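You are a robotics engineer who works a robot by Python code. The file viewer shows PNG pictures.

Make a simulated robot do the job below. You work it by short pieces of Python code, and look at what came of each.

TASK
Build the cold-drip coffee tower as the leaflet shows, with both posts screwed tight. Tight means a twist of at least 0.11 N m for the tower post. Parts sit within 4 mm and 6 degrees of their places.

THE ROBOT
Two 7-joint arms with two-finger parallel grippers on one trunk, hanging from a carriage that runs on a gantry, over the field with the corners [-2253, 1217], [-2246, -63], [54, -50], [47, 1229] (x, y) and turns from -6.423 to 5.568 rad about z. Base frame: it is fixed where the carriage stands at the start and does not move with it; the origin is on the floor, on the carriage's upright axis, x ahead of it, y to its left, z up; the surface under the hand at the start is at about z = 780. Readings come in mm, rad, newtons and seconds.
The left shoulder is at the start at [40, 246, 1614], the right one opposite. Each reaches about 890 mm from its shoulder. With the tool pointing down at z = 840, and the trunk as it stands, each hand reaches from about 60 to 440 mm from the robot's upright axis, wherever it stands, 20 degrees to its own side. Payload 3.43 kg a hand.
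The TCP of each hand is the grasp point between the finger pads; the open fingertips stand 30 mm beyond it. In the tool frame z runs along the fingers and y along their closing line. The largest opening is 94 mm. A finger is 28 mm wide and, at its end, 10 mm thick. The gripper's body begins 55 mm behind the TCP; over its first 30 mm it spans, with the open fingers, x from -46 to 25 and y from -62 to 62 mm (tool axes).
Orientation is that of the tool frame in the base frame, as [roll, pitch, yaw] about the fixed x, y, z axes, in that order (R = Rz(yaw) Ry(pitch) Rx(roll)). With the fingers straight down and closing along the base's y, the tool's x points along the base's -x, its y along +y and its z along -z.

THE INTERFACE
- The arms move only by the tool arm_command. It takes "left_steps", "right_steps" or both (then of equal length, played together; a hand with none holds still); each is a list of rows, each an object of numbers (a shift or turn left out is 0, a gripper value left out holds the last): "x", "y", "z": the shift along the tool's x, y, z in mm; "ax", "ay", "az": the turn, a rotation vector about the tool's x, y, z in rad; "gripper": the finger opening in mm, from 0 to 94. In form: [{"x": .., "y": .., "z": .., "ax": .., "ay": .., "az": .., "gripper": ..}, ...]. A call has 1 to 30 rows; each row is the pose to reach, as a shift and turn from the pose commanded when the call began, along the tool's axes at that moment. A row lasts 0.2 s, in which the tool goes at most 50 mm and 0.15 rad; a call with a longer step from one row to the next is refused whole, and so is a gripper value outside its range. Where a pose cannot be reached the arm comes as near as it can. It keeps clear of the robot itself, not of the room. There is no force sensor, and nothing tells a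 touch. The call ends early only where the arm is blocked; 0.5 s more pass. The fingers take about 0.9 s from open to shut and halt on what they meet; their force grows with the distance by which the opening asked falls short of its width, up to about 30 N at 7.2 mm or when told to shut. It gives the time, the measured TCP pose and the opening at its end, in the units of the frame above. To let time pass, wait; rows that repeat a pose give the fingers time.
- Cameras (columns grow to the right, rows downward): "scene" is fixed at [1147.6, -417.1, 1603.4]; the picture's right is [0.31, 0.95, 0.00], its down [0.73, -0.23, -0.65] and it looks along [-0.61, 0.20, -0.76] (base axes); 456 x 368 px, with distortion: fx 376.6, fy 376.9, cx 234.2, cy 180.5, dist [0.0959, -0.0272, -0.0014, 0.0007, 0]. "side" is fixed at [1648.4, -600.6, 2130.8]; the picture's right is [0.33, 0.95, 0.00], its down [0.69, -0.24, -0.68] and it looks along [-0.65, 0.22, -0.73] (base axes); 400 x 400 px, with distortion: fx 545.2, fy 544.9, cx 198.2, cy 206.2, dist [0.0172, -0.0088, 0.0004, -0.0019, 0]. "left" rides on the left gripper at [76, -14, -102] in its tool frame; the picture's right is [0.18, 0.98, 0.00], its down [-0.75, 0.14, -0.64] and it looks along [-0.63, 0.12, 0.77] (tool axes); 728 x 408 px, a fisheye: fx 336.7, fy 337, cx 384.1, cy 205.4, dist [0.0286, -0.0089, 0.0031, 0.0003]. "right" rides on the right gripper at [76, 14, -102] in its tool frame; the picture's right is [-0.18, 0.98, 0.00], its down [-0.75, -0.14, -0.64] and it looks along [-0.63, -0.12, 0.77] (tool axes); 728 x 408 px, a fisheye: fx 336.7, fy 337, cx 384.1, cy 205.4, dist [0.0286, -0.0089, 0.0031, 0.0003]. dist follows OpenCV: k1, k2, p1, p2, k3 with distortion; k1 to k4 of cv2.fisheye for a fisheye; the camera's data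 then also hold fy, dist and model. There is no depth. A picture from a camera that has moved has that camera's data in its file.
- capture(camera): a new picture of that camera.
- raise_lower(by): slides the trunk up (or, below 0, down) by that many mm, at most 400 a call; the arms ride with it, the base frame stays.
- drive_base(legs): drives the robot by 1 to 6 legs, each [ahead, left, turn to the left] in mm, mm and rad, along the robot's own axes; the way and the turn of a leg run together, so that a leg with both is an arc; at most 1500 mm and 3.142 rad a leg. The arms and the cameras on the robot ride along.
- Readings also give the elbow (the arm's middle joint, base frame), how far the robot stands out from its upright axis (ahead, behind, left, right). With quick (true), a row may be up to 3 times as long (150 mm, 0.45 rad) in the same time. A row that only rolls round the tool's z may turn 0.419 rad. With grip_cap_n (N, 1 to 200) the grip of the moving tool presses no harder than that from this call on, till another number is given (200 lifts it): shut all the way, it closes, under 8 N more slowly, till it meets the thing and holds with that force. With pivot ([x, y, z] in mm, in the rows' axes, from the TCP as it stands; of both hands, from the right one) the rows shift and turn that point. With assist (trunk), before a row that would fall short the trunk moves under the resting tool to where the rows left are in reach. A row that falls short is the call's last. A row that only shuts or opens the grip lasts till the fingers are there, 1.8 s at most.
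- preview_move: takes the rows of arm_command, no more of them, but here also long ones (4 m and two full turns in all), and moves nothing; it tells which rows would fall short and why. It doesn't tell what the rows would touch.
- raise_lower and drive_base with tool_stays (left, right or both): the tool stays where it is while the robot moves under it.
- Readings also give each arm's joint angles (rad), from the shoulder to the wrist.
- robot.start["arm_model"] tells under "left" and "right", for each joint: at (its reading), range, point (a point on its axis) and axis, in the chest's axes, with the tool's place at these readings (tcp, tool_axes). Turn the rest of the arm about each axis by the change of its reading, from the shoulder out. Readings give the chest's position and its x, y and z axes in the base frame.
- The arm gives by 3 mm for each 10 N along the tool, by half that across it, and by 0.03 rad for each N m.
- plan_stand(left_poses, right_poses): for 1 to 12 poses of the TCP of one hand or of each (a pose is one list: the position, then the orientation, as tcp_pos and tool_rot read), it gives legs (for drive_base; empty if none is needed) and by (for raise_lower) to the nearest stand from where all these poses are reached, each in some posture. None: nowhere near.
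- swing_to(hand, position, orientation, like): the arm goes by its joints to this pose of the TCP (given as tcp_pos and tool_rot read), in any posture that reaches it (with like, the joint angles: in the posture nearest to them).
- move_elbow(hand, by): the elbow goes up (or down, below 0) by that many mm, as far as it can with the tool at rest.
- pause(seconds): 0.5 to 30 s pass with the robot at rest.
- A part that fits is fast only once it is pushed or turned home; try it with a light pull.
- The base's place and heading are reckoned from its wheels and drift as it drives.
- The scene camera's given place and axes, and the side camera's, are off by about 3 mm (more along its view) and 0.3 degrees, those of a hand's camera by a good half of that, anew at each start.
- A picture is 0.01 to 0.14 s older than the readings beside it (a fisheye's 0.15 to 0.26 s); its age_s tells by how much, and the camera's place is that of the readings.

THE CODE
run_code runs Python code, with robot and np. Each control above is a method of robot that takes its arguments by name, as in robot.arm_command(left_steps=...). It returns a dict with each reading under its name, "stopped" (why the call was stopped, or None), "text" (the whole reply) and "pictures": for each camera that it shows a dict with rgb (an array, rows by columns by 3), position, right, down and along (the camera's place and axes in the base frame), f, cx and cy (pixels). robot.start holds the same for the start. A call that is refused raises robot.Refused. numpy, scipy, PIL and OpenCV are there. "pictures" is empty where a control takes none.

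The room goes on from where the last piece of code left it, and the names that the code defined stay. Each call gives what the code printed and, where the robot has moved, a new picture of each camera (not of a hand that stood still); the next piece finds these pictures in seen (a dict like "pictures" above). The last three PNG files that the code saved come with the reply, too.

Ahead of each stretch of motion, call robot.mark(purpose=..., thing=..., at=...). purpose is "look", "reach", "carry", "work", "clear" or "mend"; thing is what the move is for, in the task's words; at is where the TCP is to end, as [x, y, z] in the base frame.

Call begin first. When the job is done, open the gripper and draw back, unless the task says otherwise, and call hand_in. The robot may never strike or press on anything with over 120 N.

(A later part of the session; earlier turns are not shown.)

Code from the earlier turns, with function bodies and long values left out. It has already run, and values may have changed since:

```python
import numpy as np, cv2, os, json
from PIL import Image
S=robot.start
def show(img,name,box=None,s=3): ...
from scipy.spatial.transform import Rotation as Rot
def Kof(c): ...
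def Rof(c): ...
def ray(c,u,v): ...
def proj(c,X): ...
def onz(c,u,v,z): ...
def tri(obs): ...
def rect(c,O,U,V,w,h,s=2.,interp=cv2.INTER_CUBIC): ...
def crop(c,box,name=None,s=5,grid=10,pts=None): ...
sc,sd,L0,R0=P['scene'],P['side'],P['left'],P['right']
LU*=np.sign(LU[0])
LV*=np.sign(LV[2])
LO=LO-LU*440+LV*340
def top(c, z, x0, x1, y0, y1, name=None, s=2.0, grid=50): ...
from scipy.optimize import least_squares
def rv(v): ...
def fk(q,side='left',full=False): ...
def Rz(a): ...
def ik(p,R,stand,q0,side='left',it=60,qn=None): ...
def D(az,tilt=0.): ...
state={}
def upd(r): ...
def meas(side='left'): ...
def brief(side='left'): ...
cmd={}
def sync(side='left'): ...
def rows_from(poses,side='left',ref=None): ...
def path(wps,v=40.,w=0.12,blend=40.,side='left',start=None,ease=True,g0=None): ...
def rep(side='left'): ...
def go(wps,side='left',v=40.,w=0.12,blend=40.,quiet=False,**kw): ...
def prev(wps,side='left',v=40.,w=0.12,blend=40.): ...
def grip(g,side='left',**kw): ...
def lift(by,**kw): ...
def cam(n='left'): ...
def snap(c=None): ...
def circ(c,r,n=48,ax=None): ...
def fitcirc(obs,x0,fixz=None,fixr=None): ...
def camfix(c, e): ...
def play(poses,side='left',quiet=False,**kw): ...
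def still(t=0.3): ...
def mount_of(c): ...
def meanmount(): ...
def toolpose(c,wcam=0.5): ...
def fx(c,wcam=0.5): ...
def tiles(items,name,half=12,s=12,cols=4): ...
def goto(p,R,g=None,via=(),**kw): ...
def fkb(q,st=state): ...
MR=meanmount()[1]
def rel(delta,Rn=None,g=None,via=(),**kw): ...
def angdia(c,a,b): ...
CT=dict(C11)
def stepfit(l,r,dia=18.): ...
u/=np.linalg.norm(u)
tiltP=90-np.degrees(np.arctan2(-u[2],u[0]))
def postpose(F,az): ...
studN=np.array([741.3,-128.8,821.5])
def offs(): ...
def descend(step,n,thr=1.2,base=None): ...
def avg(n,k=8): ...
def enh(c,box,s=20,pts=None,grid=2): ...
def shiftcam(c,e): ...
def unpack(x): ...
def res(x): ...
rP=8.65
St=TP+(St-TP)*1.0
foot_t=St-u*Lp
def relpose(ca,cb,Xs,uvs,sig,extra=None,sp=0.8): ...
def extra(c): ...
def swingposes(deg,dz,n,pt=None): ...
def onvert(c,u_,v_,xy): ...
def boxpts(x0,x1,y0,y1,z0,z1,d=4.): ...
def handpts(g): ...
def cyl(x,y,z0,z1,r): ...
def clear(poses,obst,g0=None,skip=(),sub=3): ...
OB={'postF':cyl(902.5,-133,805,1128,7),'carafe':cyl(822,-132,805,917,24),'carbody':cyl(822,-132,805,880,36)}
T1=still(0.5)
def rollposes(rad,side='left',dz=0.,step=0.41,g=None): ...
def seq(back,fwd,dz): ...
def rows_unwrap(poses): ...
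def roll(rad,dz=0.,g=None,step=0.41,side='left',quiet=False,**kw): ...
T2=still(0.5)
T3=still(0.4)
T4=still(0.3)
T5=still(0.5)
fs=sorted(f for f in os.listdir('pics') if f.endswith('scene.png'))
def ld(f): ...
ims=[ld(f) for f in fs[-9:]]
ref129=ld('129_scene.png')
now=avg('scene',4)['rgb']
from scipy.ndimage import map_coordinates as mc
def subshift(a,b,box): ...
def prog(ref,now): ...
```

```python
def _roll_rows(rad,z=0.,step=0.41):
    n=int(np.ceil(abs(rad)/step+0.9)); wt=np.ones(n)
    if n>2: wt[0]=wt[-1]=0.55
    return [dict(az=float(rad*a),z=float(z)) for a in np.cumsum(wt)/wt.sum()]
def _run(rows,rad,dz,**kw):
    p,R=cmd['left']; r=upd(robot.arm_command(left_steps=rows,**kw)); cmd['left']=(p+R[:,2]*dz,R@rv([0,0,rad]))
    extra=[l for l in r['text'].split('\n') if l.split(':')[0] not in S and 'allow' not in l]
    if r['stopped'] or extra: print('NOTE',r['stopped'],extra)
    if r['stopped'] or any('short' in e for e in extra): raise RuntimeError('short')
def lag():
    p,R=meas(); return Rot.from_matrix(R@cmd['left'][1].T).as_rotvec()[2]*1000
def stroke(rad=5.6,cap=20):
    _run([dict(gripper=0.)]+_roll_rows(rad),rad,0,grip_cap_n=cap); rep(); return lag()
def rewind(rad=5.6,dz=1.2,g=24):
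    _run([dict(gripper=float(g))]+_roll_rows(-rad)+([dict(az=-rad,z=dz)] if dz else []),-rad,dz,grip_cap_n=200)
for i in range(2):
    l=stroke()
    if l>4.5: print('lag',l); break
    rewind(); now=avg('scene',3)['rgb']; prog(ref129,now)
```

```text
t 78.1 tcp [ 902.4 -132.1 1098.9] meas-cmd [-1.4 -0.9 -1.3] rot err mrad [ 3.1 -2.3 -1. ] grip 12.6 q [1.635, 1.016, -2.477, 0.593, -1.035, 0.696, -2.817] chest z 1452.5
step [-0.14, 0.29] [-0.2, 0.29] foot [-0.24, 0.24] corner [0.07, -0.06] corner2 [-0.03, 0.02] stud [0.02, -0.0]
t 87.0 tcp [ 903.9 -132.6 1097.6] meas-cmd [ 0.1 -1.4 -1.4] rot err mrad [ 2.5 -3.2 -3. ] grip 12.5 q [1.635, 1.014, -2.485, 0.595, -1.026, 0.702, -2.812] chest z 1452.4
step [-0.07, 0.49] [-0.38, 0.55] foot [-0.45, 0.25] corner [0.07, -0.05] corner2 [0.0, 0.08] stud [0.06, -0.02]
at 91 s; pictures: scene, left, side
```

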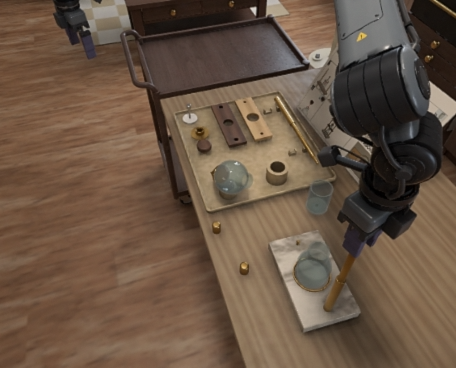

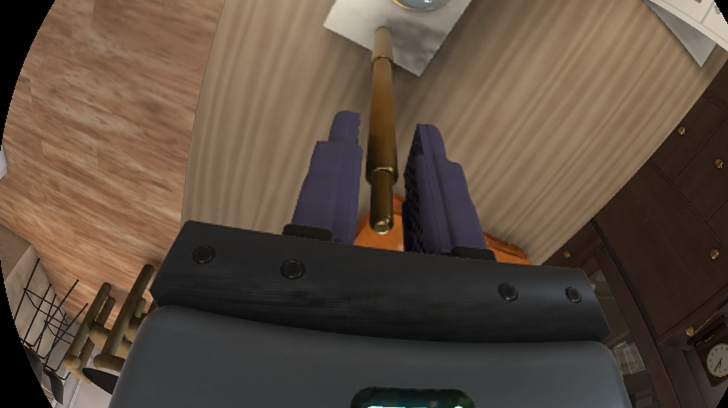

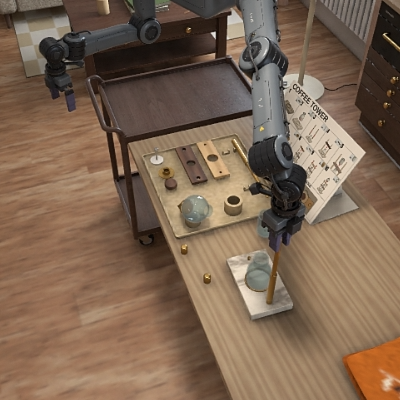

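```python
def topz():
    T=still(0.3); t=fx(T,0.3); d=subshift(T2['rgb'],T['rgb'],(372,216,394,234))
    X=onvert(t,383+d[0],226.3+d[1],(902.7,-132.2)); print('  top px',d,'->',X,'tcp',t['P']); return T
topz()
for i in range(3):
    l=stroke()
    if l>4.5: print('lag',l); break
    rewind(dz=0.9); now=avg('scene',3)['rgb']; prog(ref129,now); Tl=topz()
```

```text
top px [-1.88, 2.41] -> [ 902.2 -131.3 1121.7] tcp [ 902.2 -130.6 1097.6]
t 96.3 tcp [ 902.5 -132.5 1096.1] meas-cmd [-1.3 -1.3 -1.7] rot err mrad [ 1.4 -1.2  5. ] grip 12.6 q [1.63, 1.009, -2.499, 0.592, -1.009, 0.717, -2.791] chest z 1452.5
lag 4.997627483158524
at 96 s; pictures: scene, left, side
```

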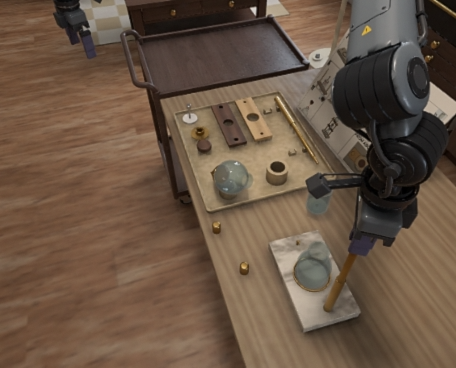

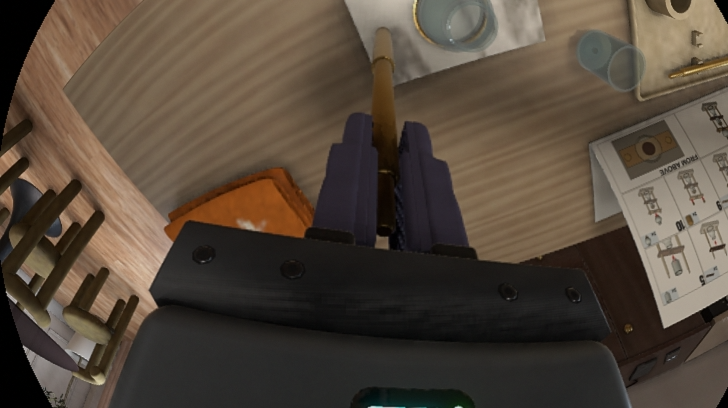

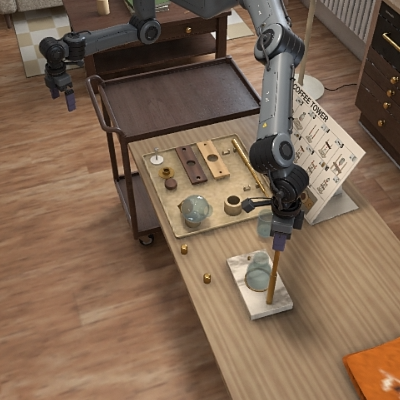

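```python
Tn=still(0.5); now=avg('scene',3)['rgb']; prog(ld('137_scene.png'),now)
print('bg',subshift(T3['rgb'],Tn['rgb'],(565,145,600,175)))
print(Rot.from_matrix(fx(Tn,1)['R']@cmd['left'][1].T).as_rotvec()*1000, Rot.from_matrix(fx(T3,1)['R']@fx(Tn,1)['R'].T).as_rotvec()*1000)
Image.fromarray(np.vstack([T3['rgb'],Tn['rgb']])).save('a.png')
```

```text
step [-0.02, 0.7] [-0.64, 1.26] foot [-0.33, 0.34] corner [0.09, 0.0] corner2 [-0.08, 0.07] stud [-0.02, -0.02]
bg [-3.39, 9.21]
[-0.9 -0.4  5.2] [ 1.  -3.2 -4. ]
at 96 s; pictures: a.png
```

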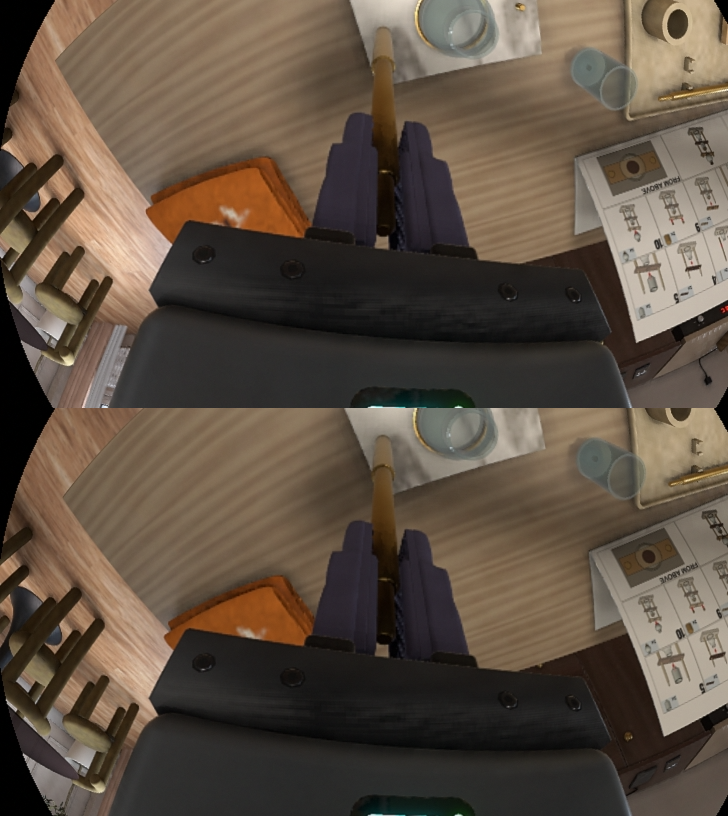

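```python
def yawcheck(C,obs):
    c=fx(C,1)
    for X,uv in obs:
        X=np.array(X,float); Y=onz(c,*uv,X[2]); a=X[:2]-c['P'][:2]; b=Y[:2]-c['P'][:2]
        print('   pred',proj(c,X),'seen',uv,'yaw of true hand minus reading, deg',round(np.degrees(np.arctan2(np.cross(b,a),a@b)),2))
print('T3'); yawcheck(T3,[([657.2,127.6,785.8],(575,157)),([741.3,-128.8,821.5],(521,7))])
print('now'); yawcheck(Tn,[([657.2,127.6,785.8],(589,142))])
print('T1'); yawcheck(T1,[([657.2,127.6,785.8],(168,95))])
print('T2'); yawcheck(T2,[([657.2,127.6,785.8],(659,3))])
Image.fromarray(np.vstack([T4['rgb'],T2['rgb']])).save('a.png')
print(Rot.from_matrix(fx(T3,1)['R']).as_euler('xyz').round(3).tolist(),Rot.from_matrix(fx(Tn,1)['R']).as_euler('xyz').round(3).tolist(),state['left_tool_rot'],state['robot x, y, heading'])
```

```text
T3
   pred [590.6 140.9] seen (575, 157) yaw of true hand minus reading, deg 5.95
   pred [519.4  -8.9] seen (521, 7) yaw of true hand minus reading, deg 6.61
now
   pred [591.8 143.2] seen (589, 142) yaw of true hand minus reading, deg 0.16
T1
   pred [165.9  95.7] seen (168, 95) yaw of true hand minus reading, deg -0.05
T2
   pred [641.2  -5.7] seen (659, 3) yaw of true hand minus reading, deg 1.85
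[-3.142, -0.001, -2.152] [3.14, -0.003, -2.148] [3.139, -0.001, -2.148] [50.4, -41.5, -1.146]
at 96 s; pictures: a.png
```

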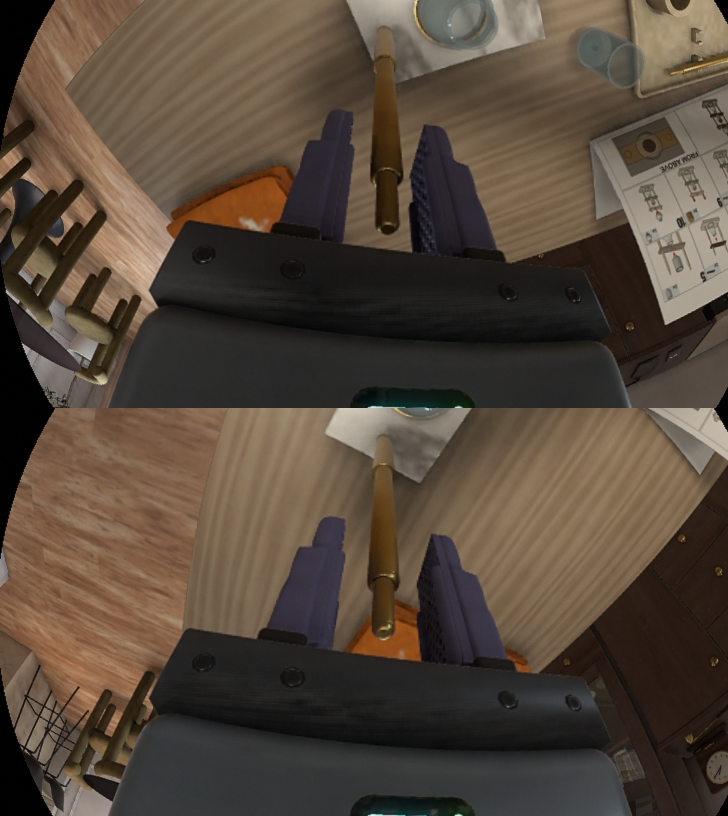

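```python
def lags():
    c=cam(); return round(lag(),1), round(Rot.from_matrix((Rof(c).T@MR)@cmd['left'][1].T).as_rotvec()[2]*1000,1)
print(lags())
_run([dict(gripper=0.),dict(az=0.05),dict(az=0.1),dict(az=0.1)],0.1,0,grip_cap_n=200); rep(); print(lags())
now=avg('scene',3)['rgb']; prog(ld('137_scene.png'),now)
```

```text
(np.float64(5.0), np.float64(5.2))
t 97.1 tcp [ 902.6 -132.6 1096.1] meas-cmd [-1.2 -1.4 -1.7] rot err mrad [ 1.8 -2.7  5. ] grip 12.3 q [1.642, 1.007, -2.527, 0.604, -0.988, 0.728, -2.868] chest z 1452.6
(np.float64(5.0), np.float64(5.8))
step [0.05, 0.57] [-0.6, 1.18] foot [-0.41, 0.23] corner [0.05, -0.02] corner2 [-0.09, 0.03] stud [-0.0, 0.01]
at 97 s; pictures: scene, left, side
```

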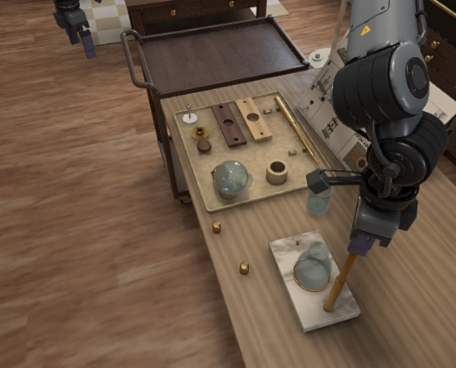

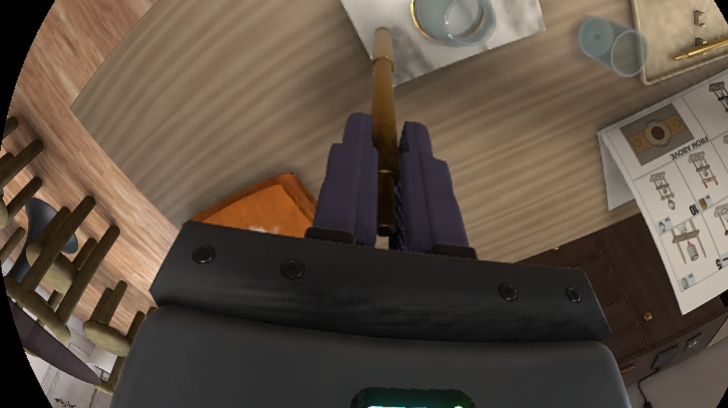

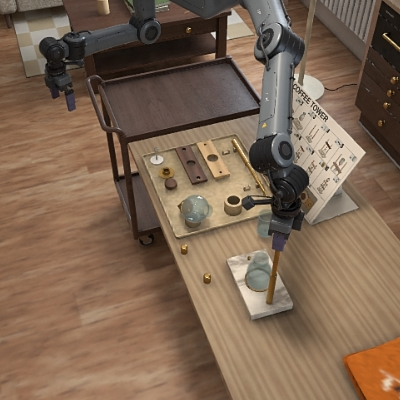

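```python
B4=snap(avg('left',3)); q0=state['left_joint angles']
_run([dict(gripper=24.),dict()],0,0); rep(); print(lags())
B5=snap(avg('left',3))
for bx in [(590,115,640,160),(640,200,700,270),(30,170,110,260)]: print(subshift(B4['rgb'],B5['rgb'],bx))
```

```text
t 98.9 tcp [ 902.1 -131.8 1098.1] meas-cmd [-1.7 -0.6  0.3] rot err mrad [ 0.1 -0.1  3. ] grip 24.3 q [1.649, 1.012, -2.525, 0.614, -0.995, 0.721, -2.871] chest z 1454.0
(np.float64(3.0), np.float64(4.2))
[3.83, -7.74]
[6.13, -8.82]
[7.57, 7.06]
at 99 s; pictures: scene, left, side
```

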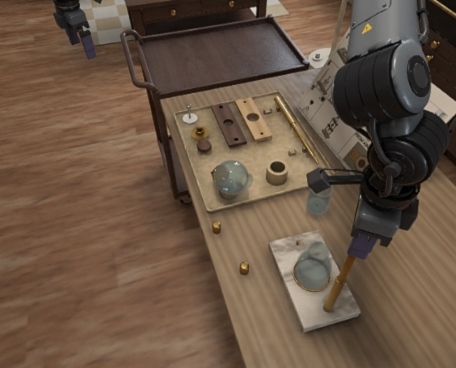

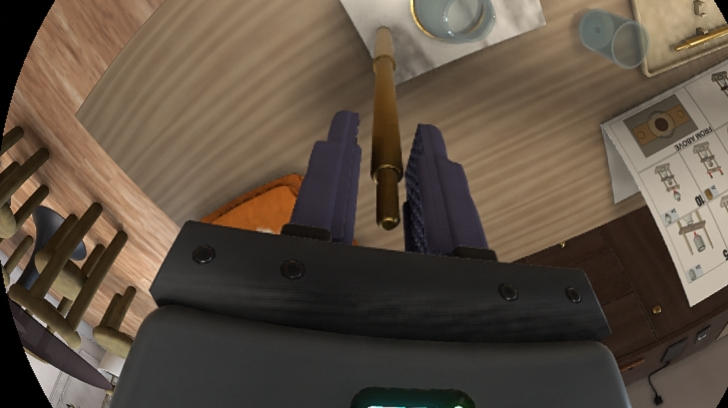

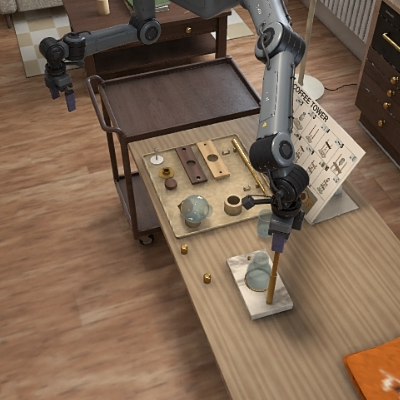

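```python
Q={'s1':[1.641,1.019,-2.47,0.602,-1.04,0.686,-2.819],'s1open':[1.634,1.014,-2.475,0.592,-1.037,0.696,-2.819],'s2':[1.635,1.016,-2.477,0.593,-1.035,0.696,-2.817],'s3':[1.635,1.014,-2.485,0.595,-1.026,0.702,-2.812],'s4':[1.63,1.009,-2.499,0.592,-1.009,0.717,-2.791],'+.1':q0,'open':state['left_joint angles']}
for k,q in Q.items():
    p,R=fkb(q); print(k,p,Rot.from_matrix(R@cmd['left'][1].T).as_rotvec()*1000)
def picrot(a,b,ca=None):
    """turn of the camera between two hand pictures (tool axes, mrad), from far background"""
    g1=cv2.cvtColor(a['rgb'],cv2.COLOR_RGB2GRAY); g2=cv2.cvtColor(b['rgb'],cv2.COLOR_RGB2GRAY)
    mask=np.zeros_like(g1); mask[15:215,30:270]=255; mask[15:255,520:715]=255; mask[215:380,20:130]=255; mask[255:380,630:710]=255; mask[3:90,420:520]=255
    p1=cv2.goodFeaturesToTrack(g1,300,0.01,6,mask=mask)
    p2,st1,_=cv2.calcOpticalFlowPyrLK(g1,g2,p1,None,winSize=(15,15),maxLevel=3)
    p1b,_,_=cv2.calcOpticalFlowPyrLK(g2,g1,p2,None,winSize=(15,15),maxLevel=3)
    ok=(st1[:,0]==1)&(np.linalg.norm(p1-p1b,axis=2)[:,0]<0.3); p1=p1[ok,0];p2=p2[ok,0]
    c=fx(a,0.3); X=[]
    for uv in p1:
        o,d=ray(c,*uv); t=(785-o[2])/d[2] if d[2]<-0.1 else 3000; Y=o+t*d
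        if not(-330<Y[1]<330 and 100<Y[0]<1500): Y=o+d*min(3000,(0-o[2])/min(d[2],-0.01))
        X.append(Y)
    X=np.array(X)
    s=least_squares(lambda e:np.r_[(proj(shiftcam(c,e),X)-p2).ravel()/0.2,e[:3]/3],np.zeros(6),loss='soft_l1',x_scale=[1,1,1,.003,.003,.003])
    return s.x[:3].round(1),(s.x[3:]*1000).round(1),len(p1)
print('T4 (open, end of stroke 1) -> Tn (gripped, end of stroke 4)',picrot(T4,Tn))
print('Tn -> B5 (+100 mrad commanded, open)',picrot(Tn,B5))
print('T4 -> B5',picrot(T4,B5))
```

```text
s1 [ 903.  -132.8 1101.8] [ 0.7 -4.8 97.6]
s1open [ 903.6 -131.9 1101. ] [ 3.  -3.9 97.5]
s2 [ 904.1 -130.8 1101. ] [ 2.9 -4.6 99.6]
s3 [ 904.  -131.6 1100. ] [ 2.  -3.8 95.8]
s4 [ 904.3 -132.1 1097.9] [  1.   -1.9 103.2]
+.1 [ 904.5 -133.4 1098.1] [-0.1 -2.1  3.7]
open [ 903.  -132.7 1098.5] [1.  0.7 4. ]
T4 (open, end of stroke 1) -> Tn (gripped, end of stroke 4) (array([-0.7,  2. , -2.2]), array([-6.1,  1.3,  6.1]), 275)
Tn -> B5 (+100 mrad commanded, open) (array([-2.5,  1.7, -0.2]), array([  8.2,   5.9, -94.5]), 109)
T4 -> B5 (array([-4.4,  4.3, -2.4]), array([  3.1,   4.7, -87.8]), 129)
at 99 s; pictures: none, as the robot has not moved
```

```python
def jlag():
    p,R=fkb(state['left_joint angles']); return round(Rot.from_matrix(R@cmd['left'][1].T).as_rotvec()[2]*1000,1)
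_run(_roll_rows(-2.0),-2.0,0); rep(); print('open, wound back',lags(),jlag())
_run([dict(gripper=0.)]+_roll_rows(1.0,step=0.3),1.0,0); rep(); print(lags(),jlag())
_run(_roll_rows(0.9,step=0.3),0.9,0); rep(); print(lags(),jlag())
now=avg('scene',3)['rgb']; prog(ld('137_scene.png'),now)
```

```text
t 100.4 tcp [ 901.7 -130.9 1098. ] meas-cmd [-2.1  0.3  0.2] rot err mrad [-0.3 -5.8  6. ] grip 24.3 q [1.426, 0.923, -2.173, 0.278, -1.23, 0.654, -1.173] chest z 1455.7
open, wound back (np.float64(6.0), np.float64(7.5)) 3.4
t 102.7 tcp [ 902.1 -132.7 1098.2] meas-cmd [-1.7 -1.5  0.4] rot err mrad [-3.1 -4.8 -1. ] grip 12.3 q [1.546, 1.004, -2.327, 0.506, -1.112, 0.653, -2.011] chest z 1455.4
(np.float64(-1.0), np.float64(-1.1)) -0.2
t 104.3 tcp [ 903.2 -130.5 1097.3] meas-cmd [-0.6  0.7 -0.5] rot err mrad [-3.4 -3.1  5. ] grip 12.4 q [1.609, 1.018, -2.447, 0.581, -1.035, 0.691, -2.82] chest z 1455.5
(np.float64(5.0), np.float64(6.9)) 5.8
step [0.11, 0.54] [-0.24, 0.69] foot [-0.38, 0.31] corner [-0.09, 0.08] corner2 [0.09, 0.08] stud [-0.03, -0.02]
at 104 s; pictures: scene, left, side
```

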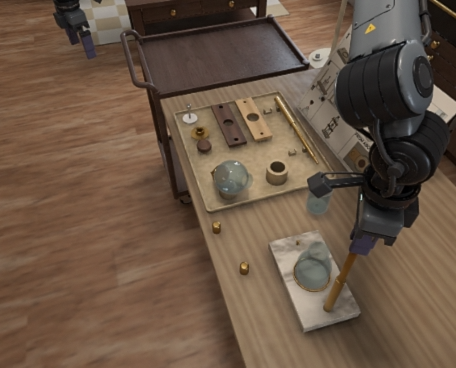

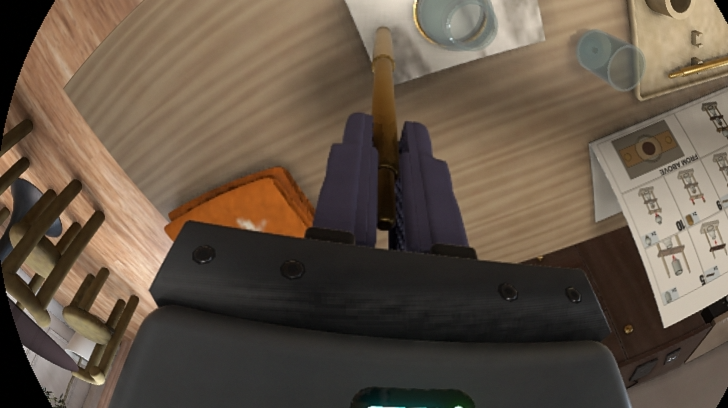

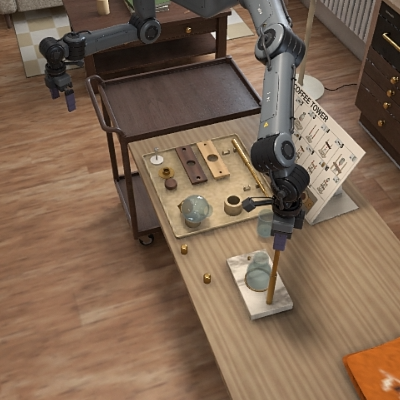

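```python
_run([dict(gripper=29.6),dict(),dict(),dict()],0,0); rep(); print(lags(),jlag())
T6=snap(avg('left',4))
def reg(a,b):
    g1=cv2.cvtColor(a['rgb'],cv2.COLOR_RGB2GRAY); g2=cv2.cvtColor(b['rgb'],cv2.COLOR_RGB2GRAY)
    mask=np.zeros_like(g1); mask[15:210,30:270]=255; mask[15:255,520:715]=255; mask[215:380,20:130]=255; mask[255:380,630:710]=255; mask[3:100,410:520]=255; mask[3:95,270:358]=255
    p1=cv2.goodFeaturesToTrack(g1,400,0.005,6,mask=mask)
    p2,st1,_=cv2.calcOpticalFlowPyrLK(g1,g2,p1,None,winSize=(15,15),maxLevel=3)
    p1b,_,_=cv2.calcOpticalFlowPyrLK(g2,g1,p2,None,winSize=(15,15),maxLevel=3)
    ok=(st1[:,0]==1)&(np.linalg.norm(p1-p1b,axis=2)[:,0]<0.2); p1=p1[ok,0];p2=p2[ok,0]
    c=fx(a,0.3); X=[]; keep=[]
    ln=np.cross(LU,LV)
    for uv in p1:
        o,d=ray(c,*uv); t=(785-o[2])/d[2] if d[2]<-0.1 else 3000; Y=o+t*d
        if not(-335<Y[1]<330 and 100<Y[0]<1500): Y=o+d*min(3000,(0-o[2])/min(d[2],-0.01))
        tl=(LO-o)@ln/(d@ln)
        if tl>0:
            Z=o+tl*d; uu,vv=(Z-LO)@LU,-(Z-LO)@LV
            if 25<uu<440 and 38<vv<340: Y=Z
        X.append(Y)
    X=np.array(X)
    s=least_squares(lambda e:np.r_[(proj(shiftcam(c,e),X)-p2).ravel()/0.15,e[:3]/3],np.zeros(6),loss='soft_l1',x_scale=[1,1,1,.003,.003,.003])
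    return c,shiftcam(c,s.x),s
def drop(a,b,top,xy=(902.7,-132.2),sh=None):
    c,d,s=reg(a,b); u_,v_=top; iu,iv=int(u_),int(v_)
    best=None
    g=lambda im:cv2.cvtColor(im,cv2.COLOR_RGB2GRAY)
    m=cv2.matchTemplate(g(b['rgb'])[iv-26:iv+22,iu-24:iu+24],g(a['rgb'])[iv-12:iv+9,iu-14:iu+14],cv2.TM_CCOEFF_NORMED); j,i=np.unravel_index(m.argmax(),m.shape); di,dj=i-10,j-14
    sh_=np.array(subshift(a['rgb'],np.roll(b['rgb'],(-dj,-di),(0,1)),(iu-13,iv-10,iu+13,iv+9)))+[di,dj]
    A=onvert(c,u_,v_,xy); B=onvert(d,u_+sh_[0],v_+sh_[1],A[:2])
    print('cam moved',s.x[:3].round(2).tolist(),(s.x[3:]*1000).round(1),'px',sh_,'top moved',(B-A).round(2).tolist(),'med res',np.median(np.abs(s.fun))*0.15)
drop(T2,T5,(383,226.3))
drop(T4,T6,(387,228.5)); drop(T4,B5,(387,228.5))
fl=sorted(f for f in os.listdir('pics') if f.endswith('left.png')); print(fl[-30:])
Image.fromarray(np.hstack([crop(T4,(355,150,415,250),None,8,5),crop(T6,(355,150,415,250),None,8,5)])).save('a.png')
```

```text
t 106.3 tcp [ 901.9 -131.8 1098.2] meas-cmd [-1.9 -0.6  0.4] rot err mrad [-3.4 -3.1  5. ] grip 29.2 q [1.611, 1.018, -2.447, 0.583, -1.037, 0.691, -2.82] chest z 1455.5
(np.float64(5.0), np.float64(5.8)) 5.6
cam moved [1.85, 1.5, -3.39] [  3.    3.1 -12.3] px [0.5 0.8] top moved [-0.02, 0.04, -0.82] med res 0.12474529374523513
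cam moved [-0.16, 0.66, -0.33] [-4.2  1.6  6. ] px [-3.  -6.5] top moved [0.12, -0.05, -3.56] med res 0.12222151675308623
cam moved [-5.39, 3.3, -0.51] [  0.4   2.8 -92. ] px [ 1.  -4.2] top moved [0.08, -0.04, -1.79] med res 0.246987497543941
['129_left.png', '133_left.png', '137_left.png', '139_left.png', '141_left.png', '142_left.png', '157_left.png', '158_left.png', '160_left.png', '161_left.png', '165_left.png', '167_left.png', '171_left.png', '172_left.png', '173_left.png', '174_left.png', '176_left.png', '177_left.png', '178_left.png', '179_left.png', '180_left.png', '182_left.png', '184_left.png', '186_left.png', '190_left.png', '192_left.png', '193_left.png', '194_left.png', '195_left.png', '196_left.png']
at 106 s; pictures: scene, left, side, a.png
```

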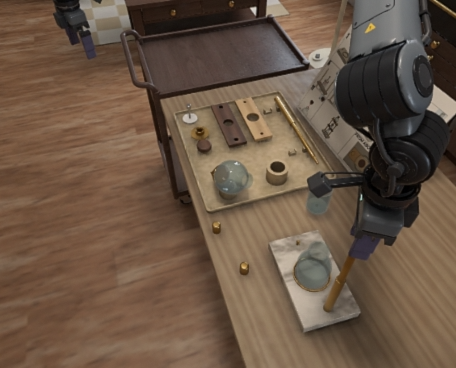

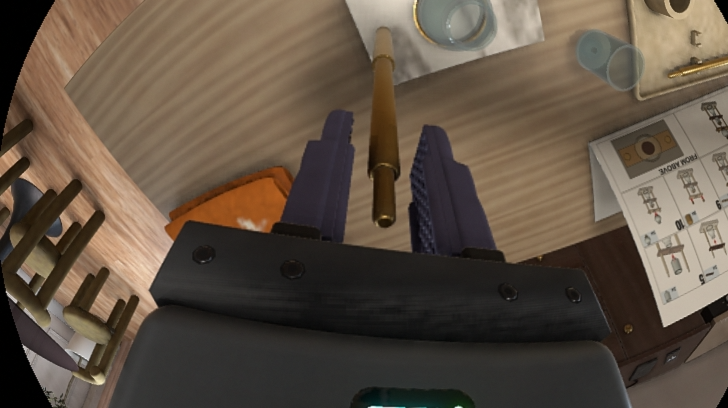

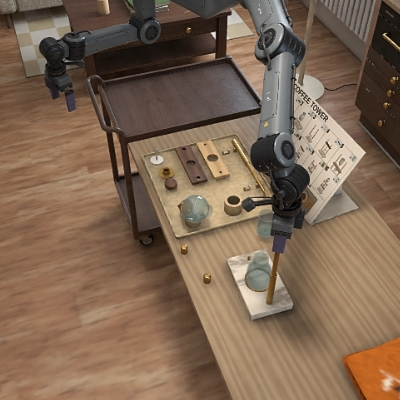

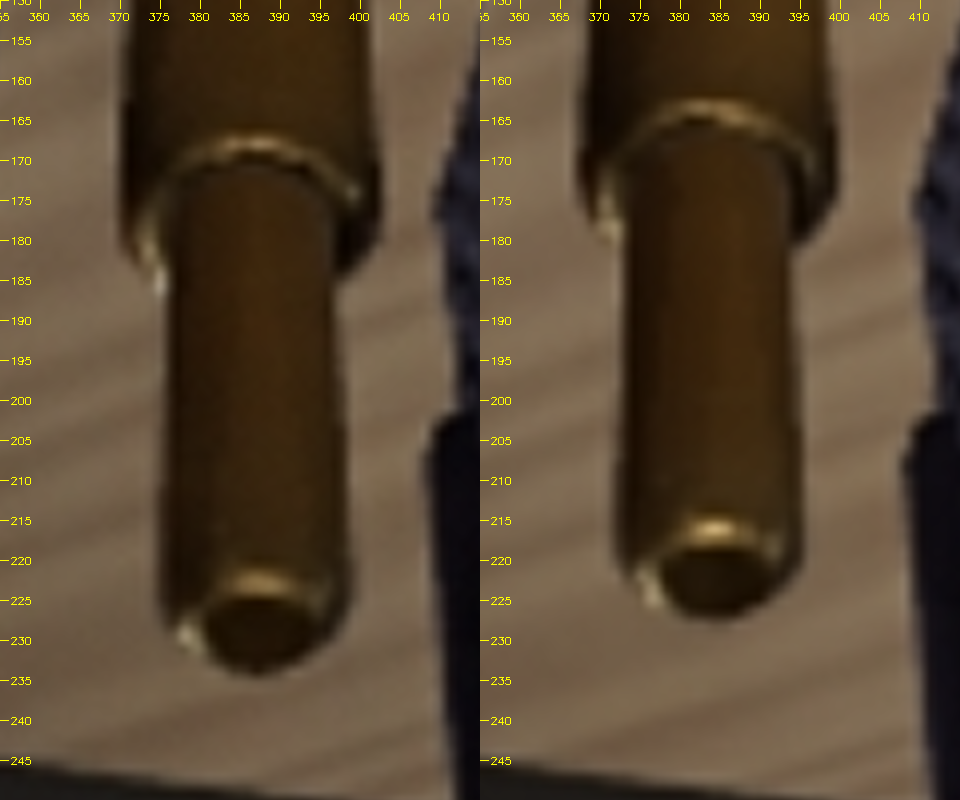

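```python
def cycle(dz=0.9,rad=5.6):
    _run(_roll_rows(-rad)+([dict(az=-rad,z=dz)] if dz else []),-rad,dz)
    _run([dict(gripper=0.)]+_roll_rows(rad),rad,0); rep(); print('lag',lags(),jlag())
    _run([dict(gripper=26.),dict()],0,0)
    return snap(avg('left',3))
T7=cycle(dz=1.5)
drop(T6,T7,(384,222)); drop(T4,T7,(387,228.5))
now=avg('scene',3)['rgb']; prog(ld('137_scene.png'),now)
```

```text
t 114.1 tcp [ 902.8 -130.9 1095.4] meas-cmd [-1.   0.3 -0.9] rot err mrad [-1.2 -3.4  5. ] grip 12.4 q [1.63, 1.018, -2.491, 0.606, -1.005, 0.703, -2.786] chest z 1454.4
lag (np.float64(5.0), np.float64(6.5)) 5.3
cam moved [0.39, 0.0, -2.42] [ 0.8 -0.3  0.5] px [0.2 6.4] top moved [0.25, -0.1, 0.89] med res 0.11252805762455864
cam moved [0.02, 0.64, -3.13] [-3.1  1.4  6.2] px [-2.8 -0.1] top moved [0.2, -0.08, -3.1] med res 0.16839745331117228
step [0.22, 0.41] [-0.37, 0.92] foot [-0.29, 0.41] corner [-0.02, 0.05] corner2 [0.06, 0.04] stud [-0.03, 0.02]
at 115 s; pictures: scene, left, side
```

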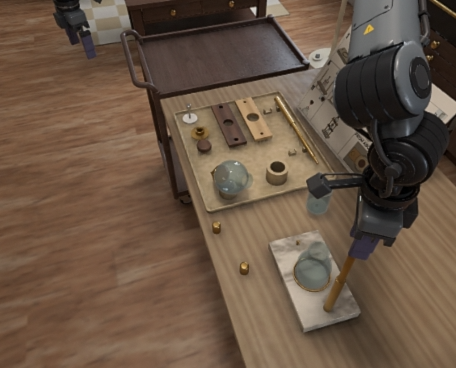

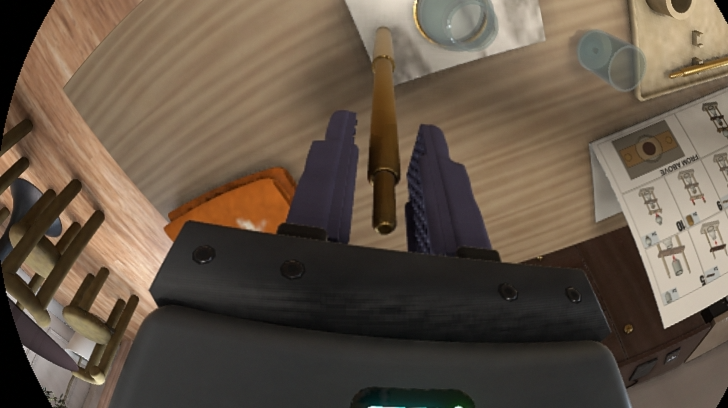

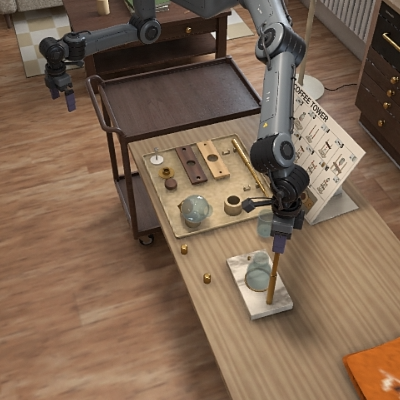

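```python
robot.mark(purpose='clear',thing='tower post',at=[902,-132,1170])
p,R=cmd['left']; print(p,np.degrees(np.arctan2(R[1,0],R[0,0])))
OB['postF']=cyl(902.7,-132.2,805,1122,7); OB['glass']=cyl(650,-32,782,880,30)
def leaflet(X):
    ln=np.cross(LU,LV); q=X-LO; uu=q@LU; vv=-q@LV; d=q@ln
    return np.sqrt(np.maximum(0,np.maximum(25-uu,uu-445))**2+np.maximum(0,np.maximum(35-vv,vv-342))**2+d**2)
OB['leaflet']=leaflet
wps=[(p+[0,0,75],R,30),([820,-110,1175],D(-95),30),([560,-10,1040],D(-30,-15),30),([385,37,900],D(0,-35),30),([338,37,843],D(0,-35),30)]
ps=path(wps,blend=25); ps.append(ps[-1]); clear(ps,OB); print(len(ps),robot.preview_move(left_steps=rows_from(ps[:30]))['text'])
```

```text
[ 903.8 -131.2 1096.3] -123.35764699507764
{('fing', 'postF'): (5.7, 0), ('body', 'postF'): (34.6, 0), ('fing', 'leaflet'): (37.4, 24), ('body', 'leaflet'): (56.5, 24), ('cam', 'leaflet'): (66.8, 25), ('cam', 'postF'): (85.0, 0)}
26 left hand would fall short: row 9, 10, 11, 12, 13, 14, 15, 16, 17, 18 (row 9: joint 3, 5 at its end (1 is at the shoulder); short by 9.0 mm and 0.035 rad; another posture of the arm reaches the last pose; with assist the robot looks for a place from which the rows are in reach)
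at 115 s; pictures: scene, side
```

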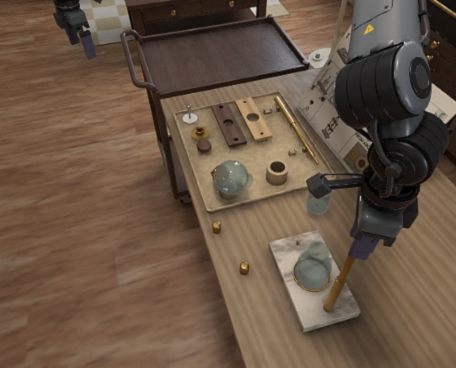

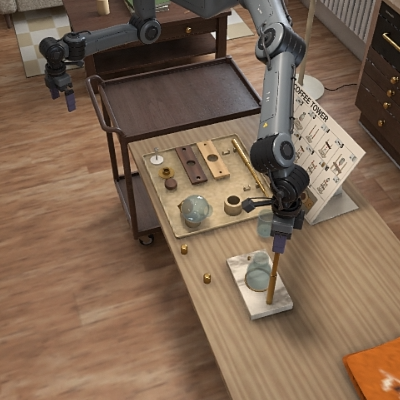

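```python
def prevshift(wps,dz,start=None,**kw):
    """preview a path as it would run after the trunk (with the tool) has moved by dz"""
    p,R=cmd['left']; ps=path(wps,start=(p+[0,0,dz],R),**kw)
    ps2=[(q-[0,0,dz],Rq,g) for q,Rq,g in ps]
    if len(ps2)>30: ps2=[ps2[int(i)] for i in np.linspace(0,len(ps2)-1,30)]
    print(len(ps),robot.preview_move(left_steps=rows_from(ps2))['text']); return ps
wps=[([845,-110,1168],D(-105),30),([700,-60,1050],D(-65,0),30),([520,10,960],D(-20,-20),30),([385,37,900],D(0,-35),30),([338,37,843],D(0,-35),30)]
ps=prevshift(wps,72,blend=25)
```

```text
23 every row is in reach
at 115 s; pictures: scene, side
```

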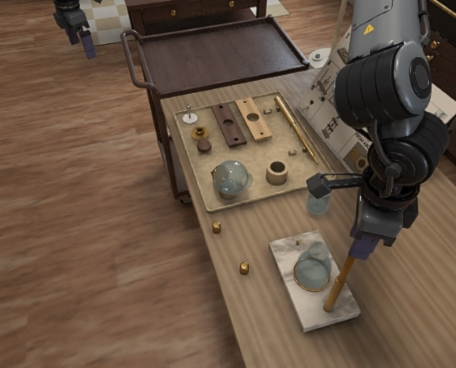

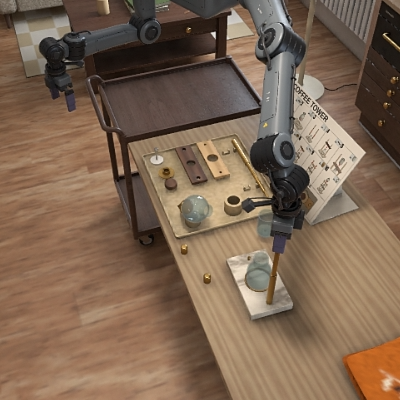

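```python
lift(72)
robot.mark(purpose='reach',thing='tower post',at=[321,36,818])
ps=path(wps,blend=25); ps+= [ps[-1]]; clear(ps,OB)
play(ps); print(state['left_elbow'])
U1=snap(cam()); u1=fx(U1,0.3)
crop(U1,(320,0,490,240),'a.png',5,10,pts=np.r_[proj(u1,circ([338.5,36.1,804.4],8.65,ax=[1,0,0])),proj(u1,circ([205.3,36.1,804.4],8.65,ax=[1,0,0]))])
```

```text
stopped None []
t 116.5 tcp [ 902.1 -130.8 1167.9] meas-cmd [-1.7  0.4 -0.4] rot err mrad [-1.2 -3.4  5. ] grip 26.4 q [1.621, 1.016, -2.471, 0.593, -1.023, 0.698, -2.803] chest z 1526.0
{('fing', 'postF'): (16.1, 1), ('fing', 'leaflet'): (37.4, 22), ('body', 'leaflet'): (56.5, 22), ('cam', 'leaflet'): (66.8, 23), ('body', 'postF'): (81.4, 5), ('fing', 'glass'): (83.1, 14)}
t 121.6 tcp [338.4  36.4 841.1] meas-cmd [ 0.4 -0.6 -1.9] rot err mrad [ 1.3 -2.9  3.1] grip 30.5 q [0.511, 0.991, -2.131, 1.508, -0.096, 0.168, -0.103] chest z 1526.5
[571.4, 54.2, 1339.1]
at 122 s; pictures: scene, right, left, side, a.png
```

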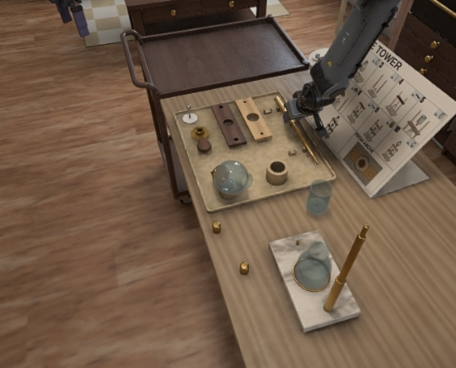

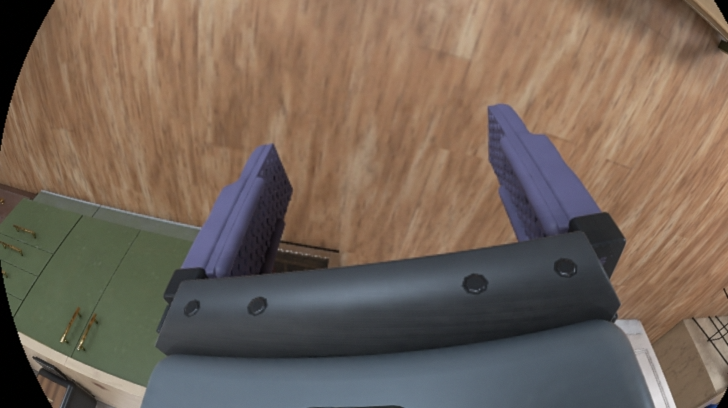

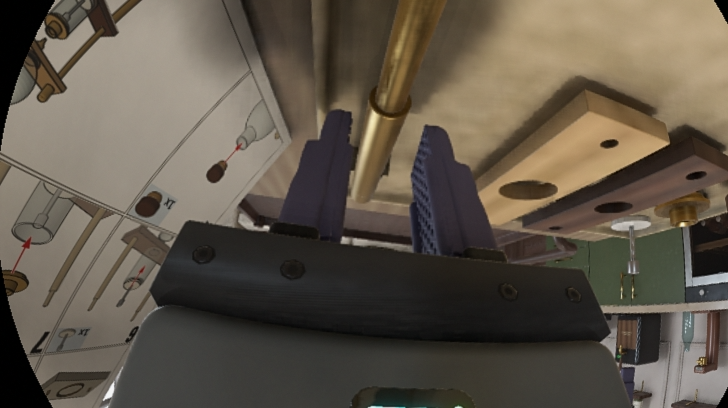

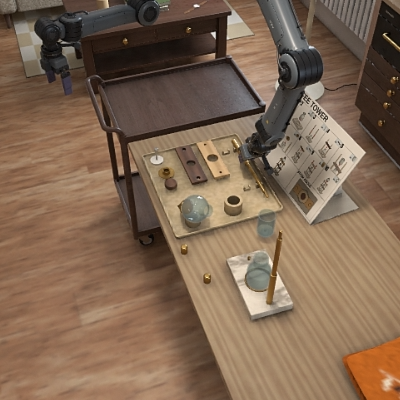

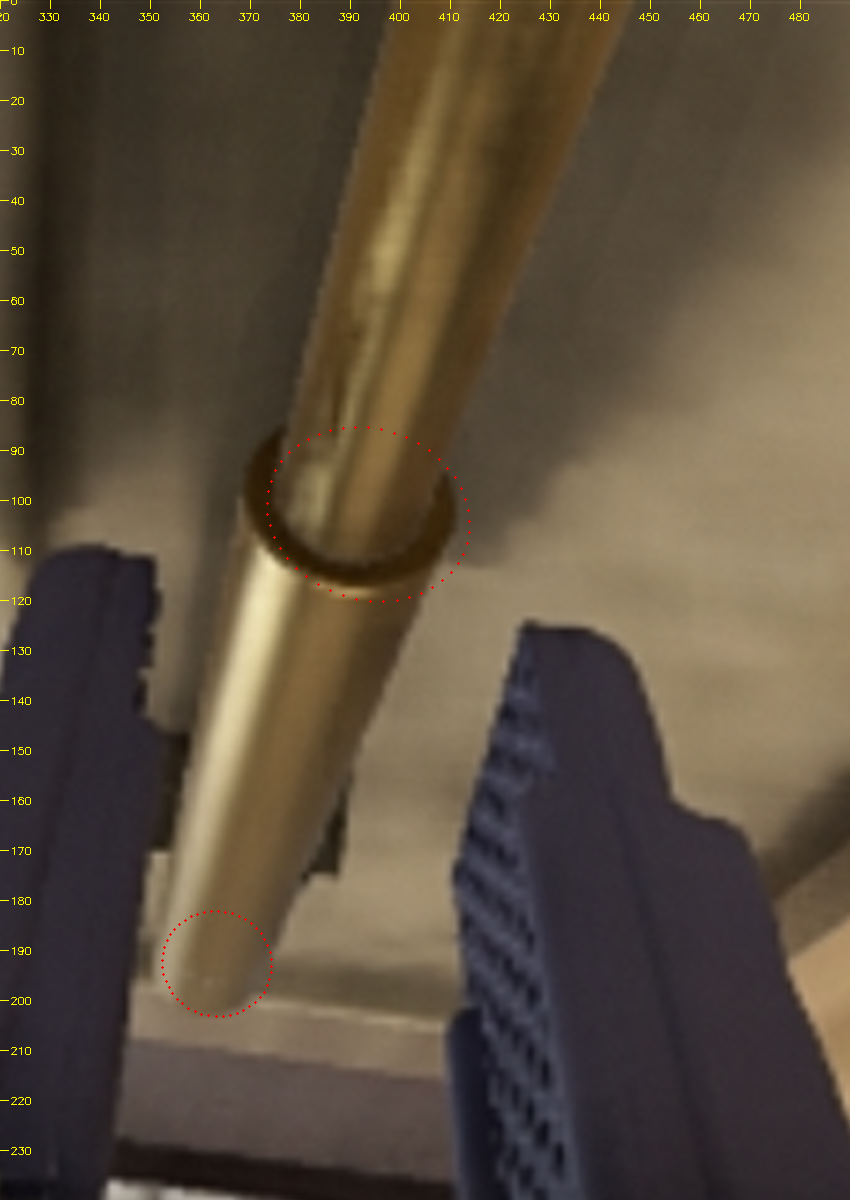

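```python
sB=onz(u1,390,100.2,803.8); print(sB, u1['P']+u1['R']@stepfit((369,97),(411.2,102.5),17.3))
d=sB-(u1['P']+u1['R']@np.array([23.5,0,1.6])); print(d)
rel(d,via=[[d[0]*0.3,d[1],d[2]*0.3]],v=10,blend=4)
grip(0)
U2=snap(cam()); print(stepfit((370.3,124),(420.2,132),17.3))
pts=np.r_[proj(CT,circ(St,rP,ax=u)),proj(CT,circ(foot_t,rP,ax=u))]
crop(U2,(320,0,490,240),'a.png',5,10,pts=pts)
```

```text
[338.6  37.8 803.8] [342.5  38.2 806.1]
[-18.2   1.  -22.9]
t 123.0 tcp [320.6  36.3 819.5] meas-cmd [ 0.8 -1.7 -0.6] rot err mrad [-0.5 -2.9  4.3] grip 30.5 q [0.456, 0.913, -2.114, 1.428, -0.066, 0.168, -0.087] chest z 1526.6
t 123.8 tcp [321.9  37.2 818.8] meas-cmd [ 2.1 -0.8 -1.3] rot err mrad [-0.5 -4.9  6.3] grip 17.3 q [0.456, 0.915, -2.112, 1.426, -0.066, 0.168, -0.087] chest z 1526.5
[23.7 -0.   1.2]
at 124 s; pictures: scene, left, side, a.png
```

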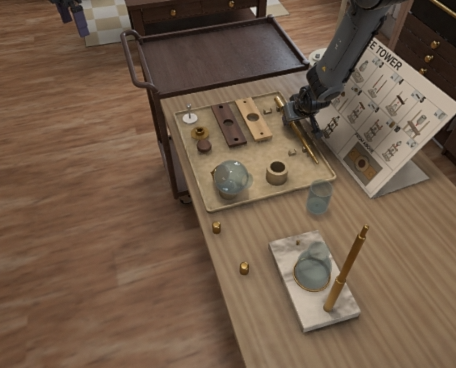

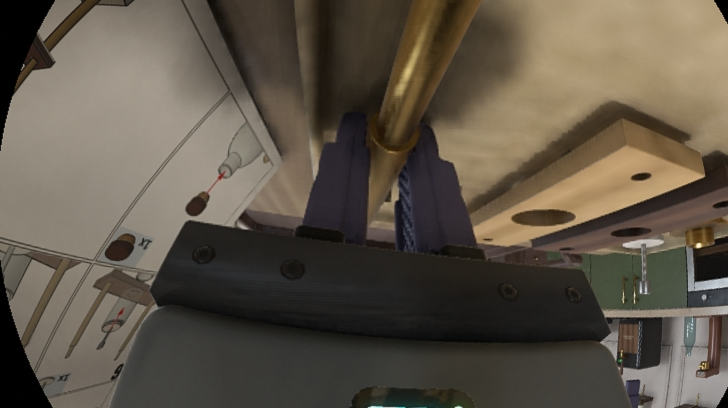

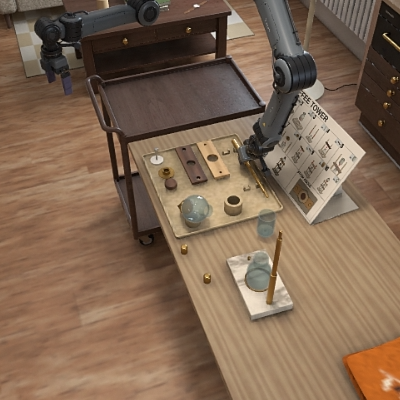

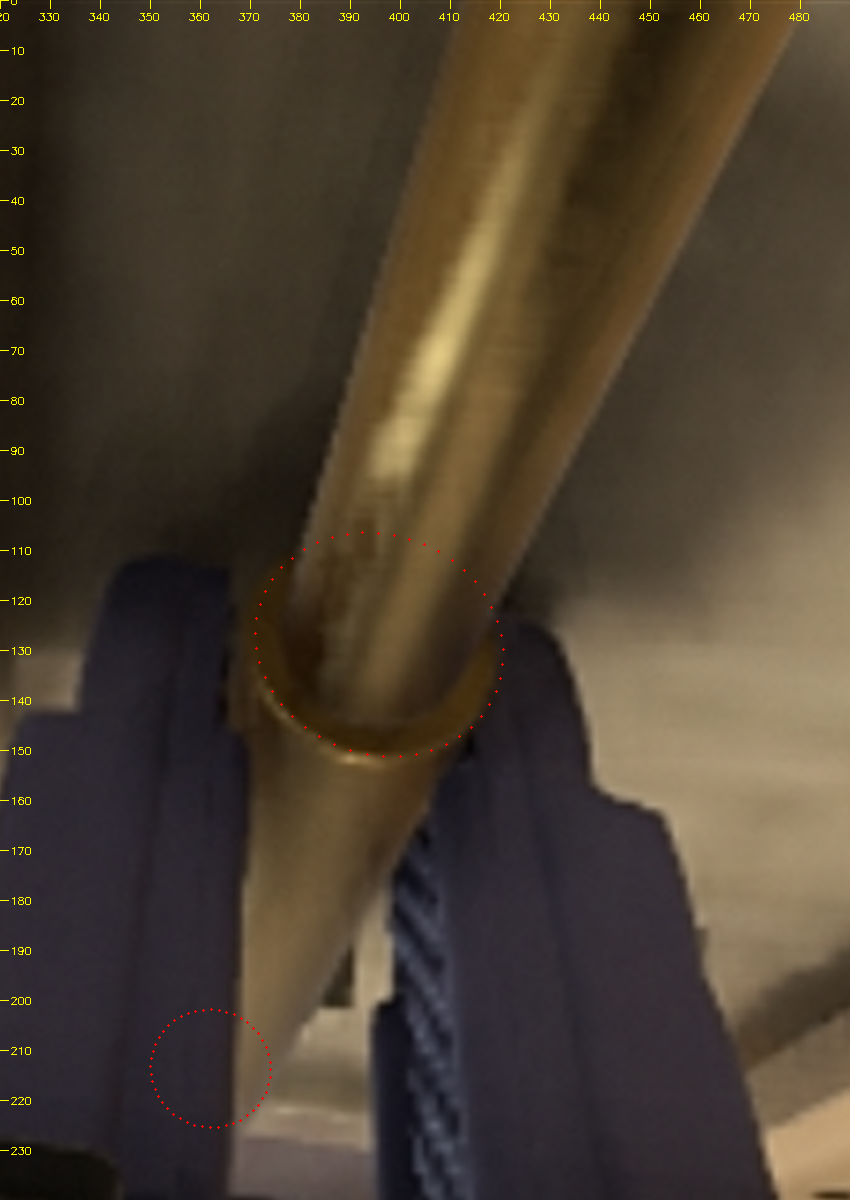

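```python
robot.mark(purpose='carry',thing='tower post',at=[727,-126,935])
az0=-10
Fh=studN-16*D(az0,tiltP)[:,1]+[0,0,13]
pH,RH=postpose(Fh,az0); print(pH)
p,R=cmd['left']
wps=[(p+[0,0,60],R,None),([400,20,960],D(0,-20),None),([545,-40,1040],D(-4,25),None),(pH+[-25,3,95],RH,None),(pH+[0,0,45],RH,None),(pH,RH,None)]
ps=path(wps,blend=25); ps+=[ps[-1]]
print(np.array([np.r_[p+R@foot_t,p+R@(foot_t+307*u)] for p,R,g in ps])[::2]); clear(ps,OB)
print('foot to glass',min(OB['glass'](np.array([p+R@foot_t]))[0] for p,R,g in ps),'tip to leaflet',min(leaflet(np.array([p+R@(foot_t+307*u)]))[0] for p,R,g in ps))
print(len(ps),robot.preview_move(left_steps=rows_from(ps))['text'])
```

```text
[ 729.5 -110.2  949.4]
[[ 205.    37.7  820.3  512.    37.7  821.5]
 [ 225.    33.5  876.6  531.3   33.5  896.7]
 [ 284.4   21.2  909.5  582.3   21.   983.7]
 [ 340.9    5.7  915.5  615.2    1.7 1053.4]
 [ 401.   -10.8  918.8  636.3  -18.5 1115.8]
 [ 465.3  -27.9  926.6  649.1  -37.9 1172.3]
 [ 545.1  -51.5  929.7  668.1  -61.5 1210.8]
 [ 640.6  -83.2  927.2  697.2  -89.1 1228.8]
 [ 724.  -110.1  915.3  725.5 -110.3 1222.3]
 [ 744.1 -113.   850.   744.1 -113.  1157. ]
 [ 744.1 -113.   834.5  744.1 -113.  1141.5]]
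{('fing', 'leaflet'): (32.6, 0), ('body', 'leaflet'): (44.9, 0), ('fing', 'carafe'): (46.7, 20), ('cam', 'leaflet'): (55.1, 0), ('fing', 'carbody'): (58.8, 19), ('body', 'glass'): (65.5, 19)}
foot to glass 52.06248924784733 tip to leaflet 81.37986564820235
21 every row is in reach
at 124 s; pictures: scene, side
```

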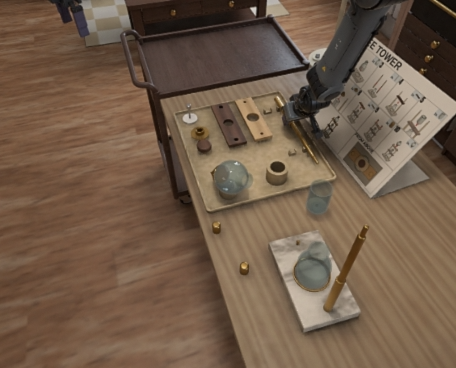

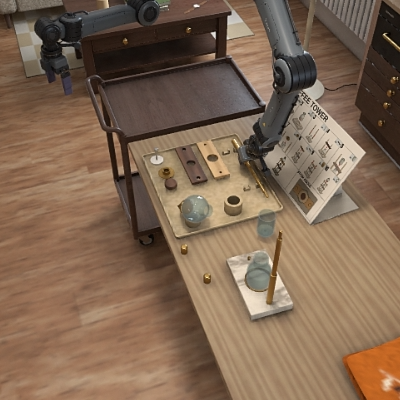

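```python
play(ps+[ps[-1]])
U3=snap(avg('left',3)); u3=fx(U3,0.3)
a=crop(U3,(345,190,405,250),None,12,5,pts); b=crop(U3,(345,100,435,190),None,8,5,pts)
Image.fromarray(np.hstack([a,b])).save('a.png')
print('foot',u3['P']+u3['R']@foot_t,'axis',u3['R']@u*1000,'far foot px',proj(u3,[902.7,-132.2,807]))
crop(U3,(390,0,520,130),'b.png',8,10)
```

```text
t 128.3 tcp [ 729.9 -112.8  948.6] meas-cmd [ 0.4 -2.6 -0.8] rot err mrad [-2.7 -3.5  5.6] grip 17.2 q [0.796, 1.119, -2.114, 1.466, 0.237, -1.091, -0.651] chest z 1525.9
foot [ 744.9 -115.6  833.7] axis [  -3.2    2.6 1000. ] far foot px [370.4  59.9]
at 128 s; pictures: scene, left, side, a.png, b.png
```

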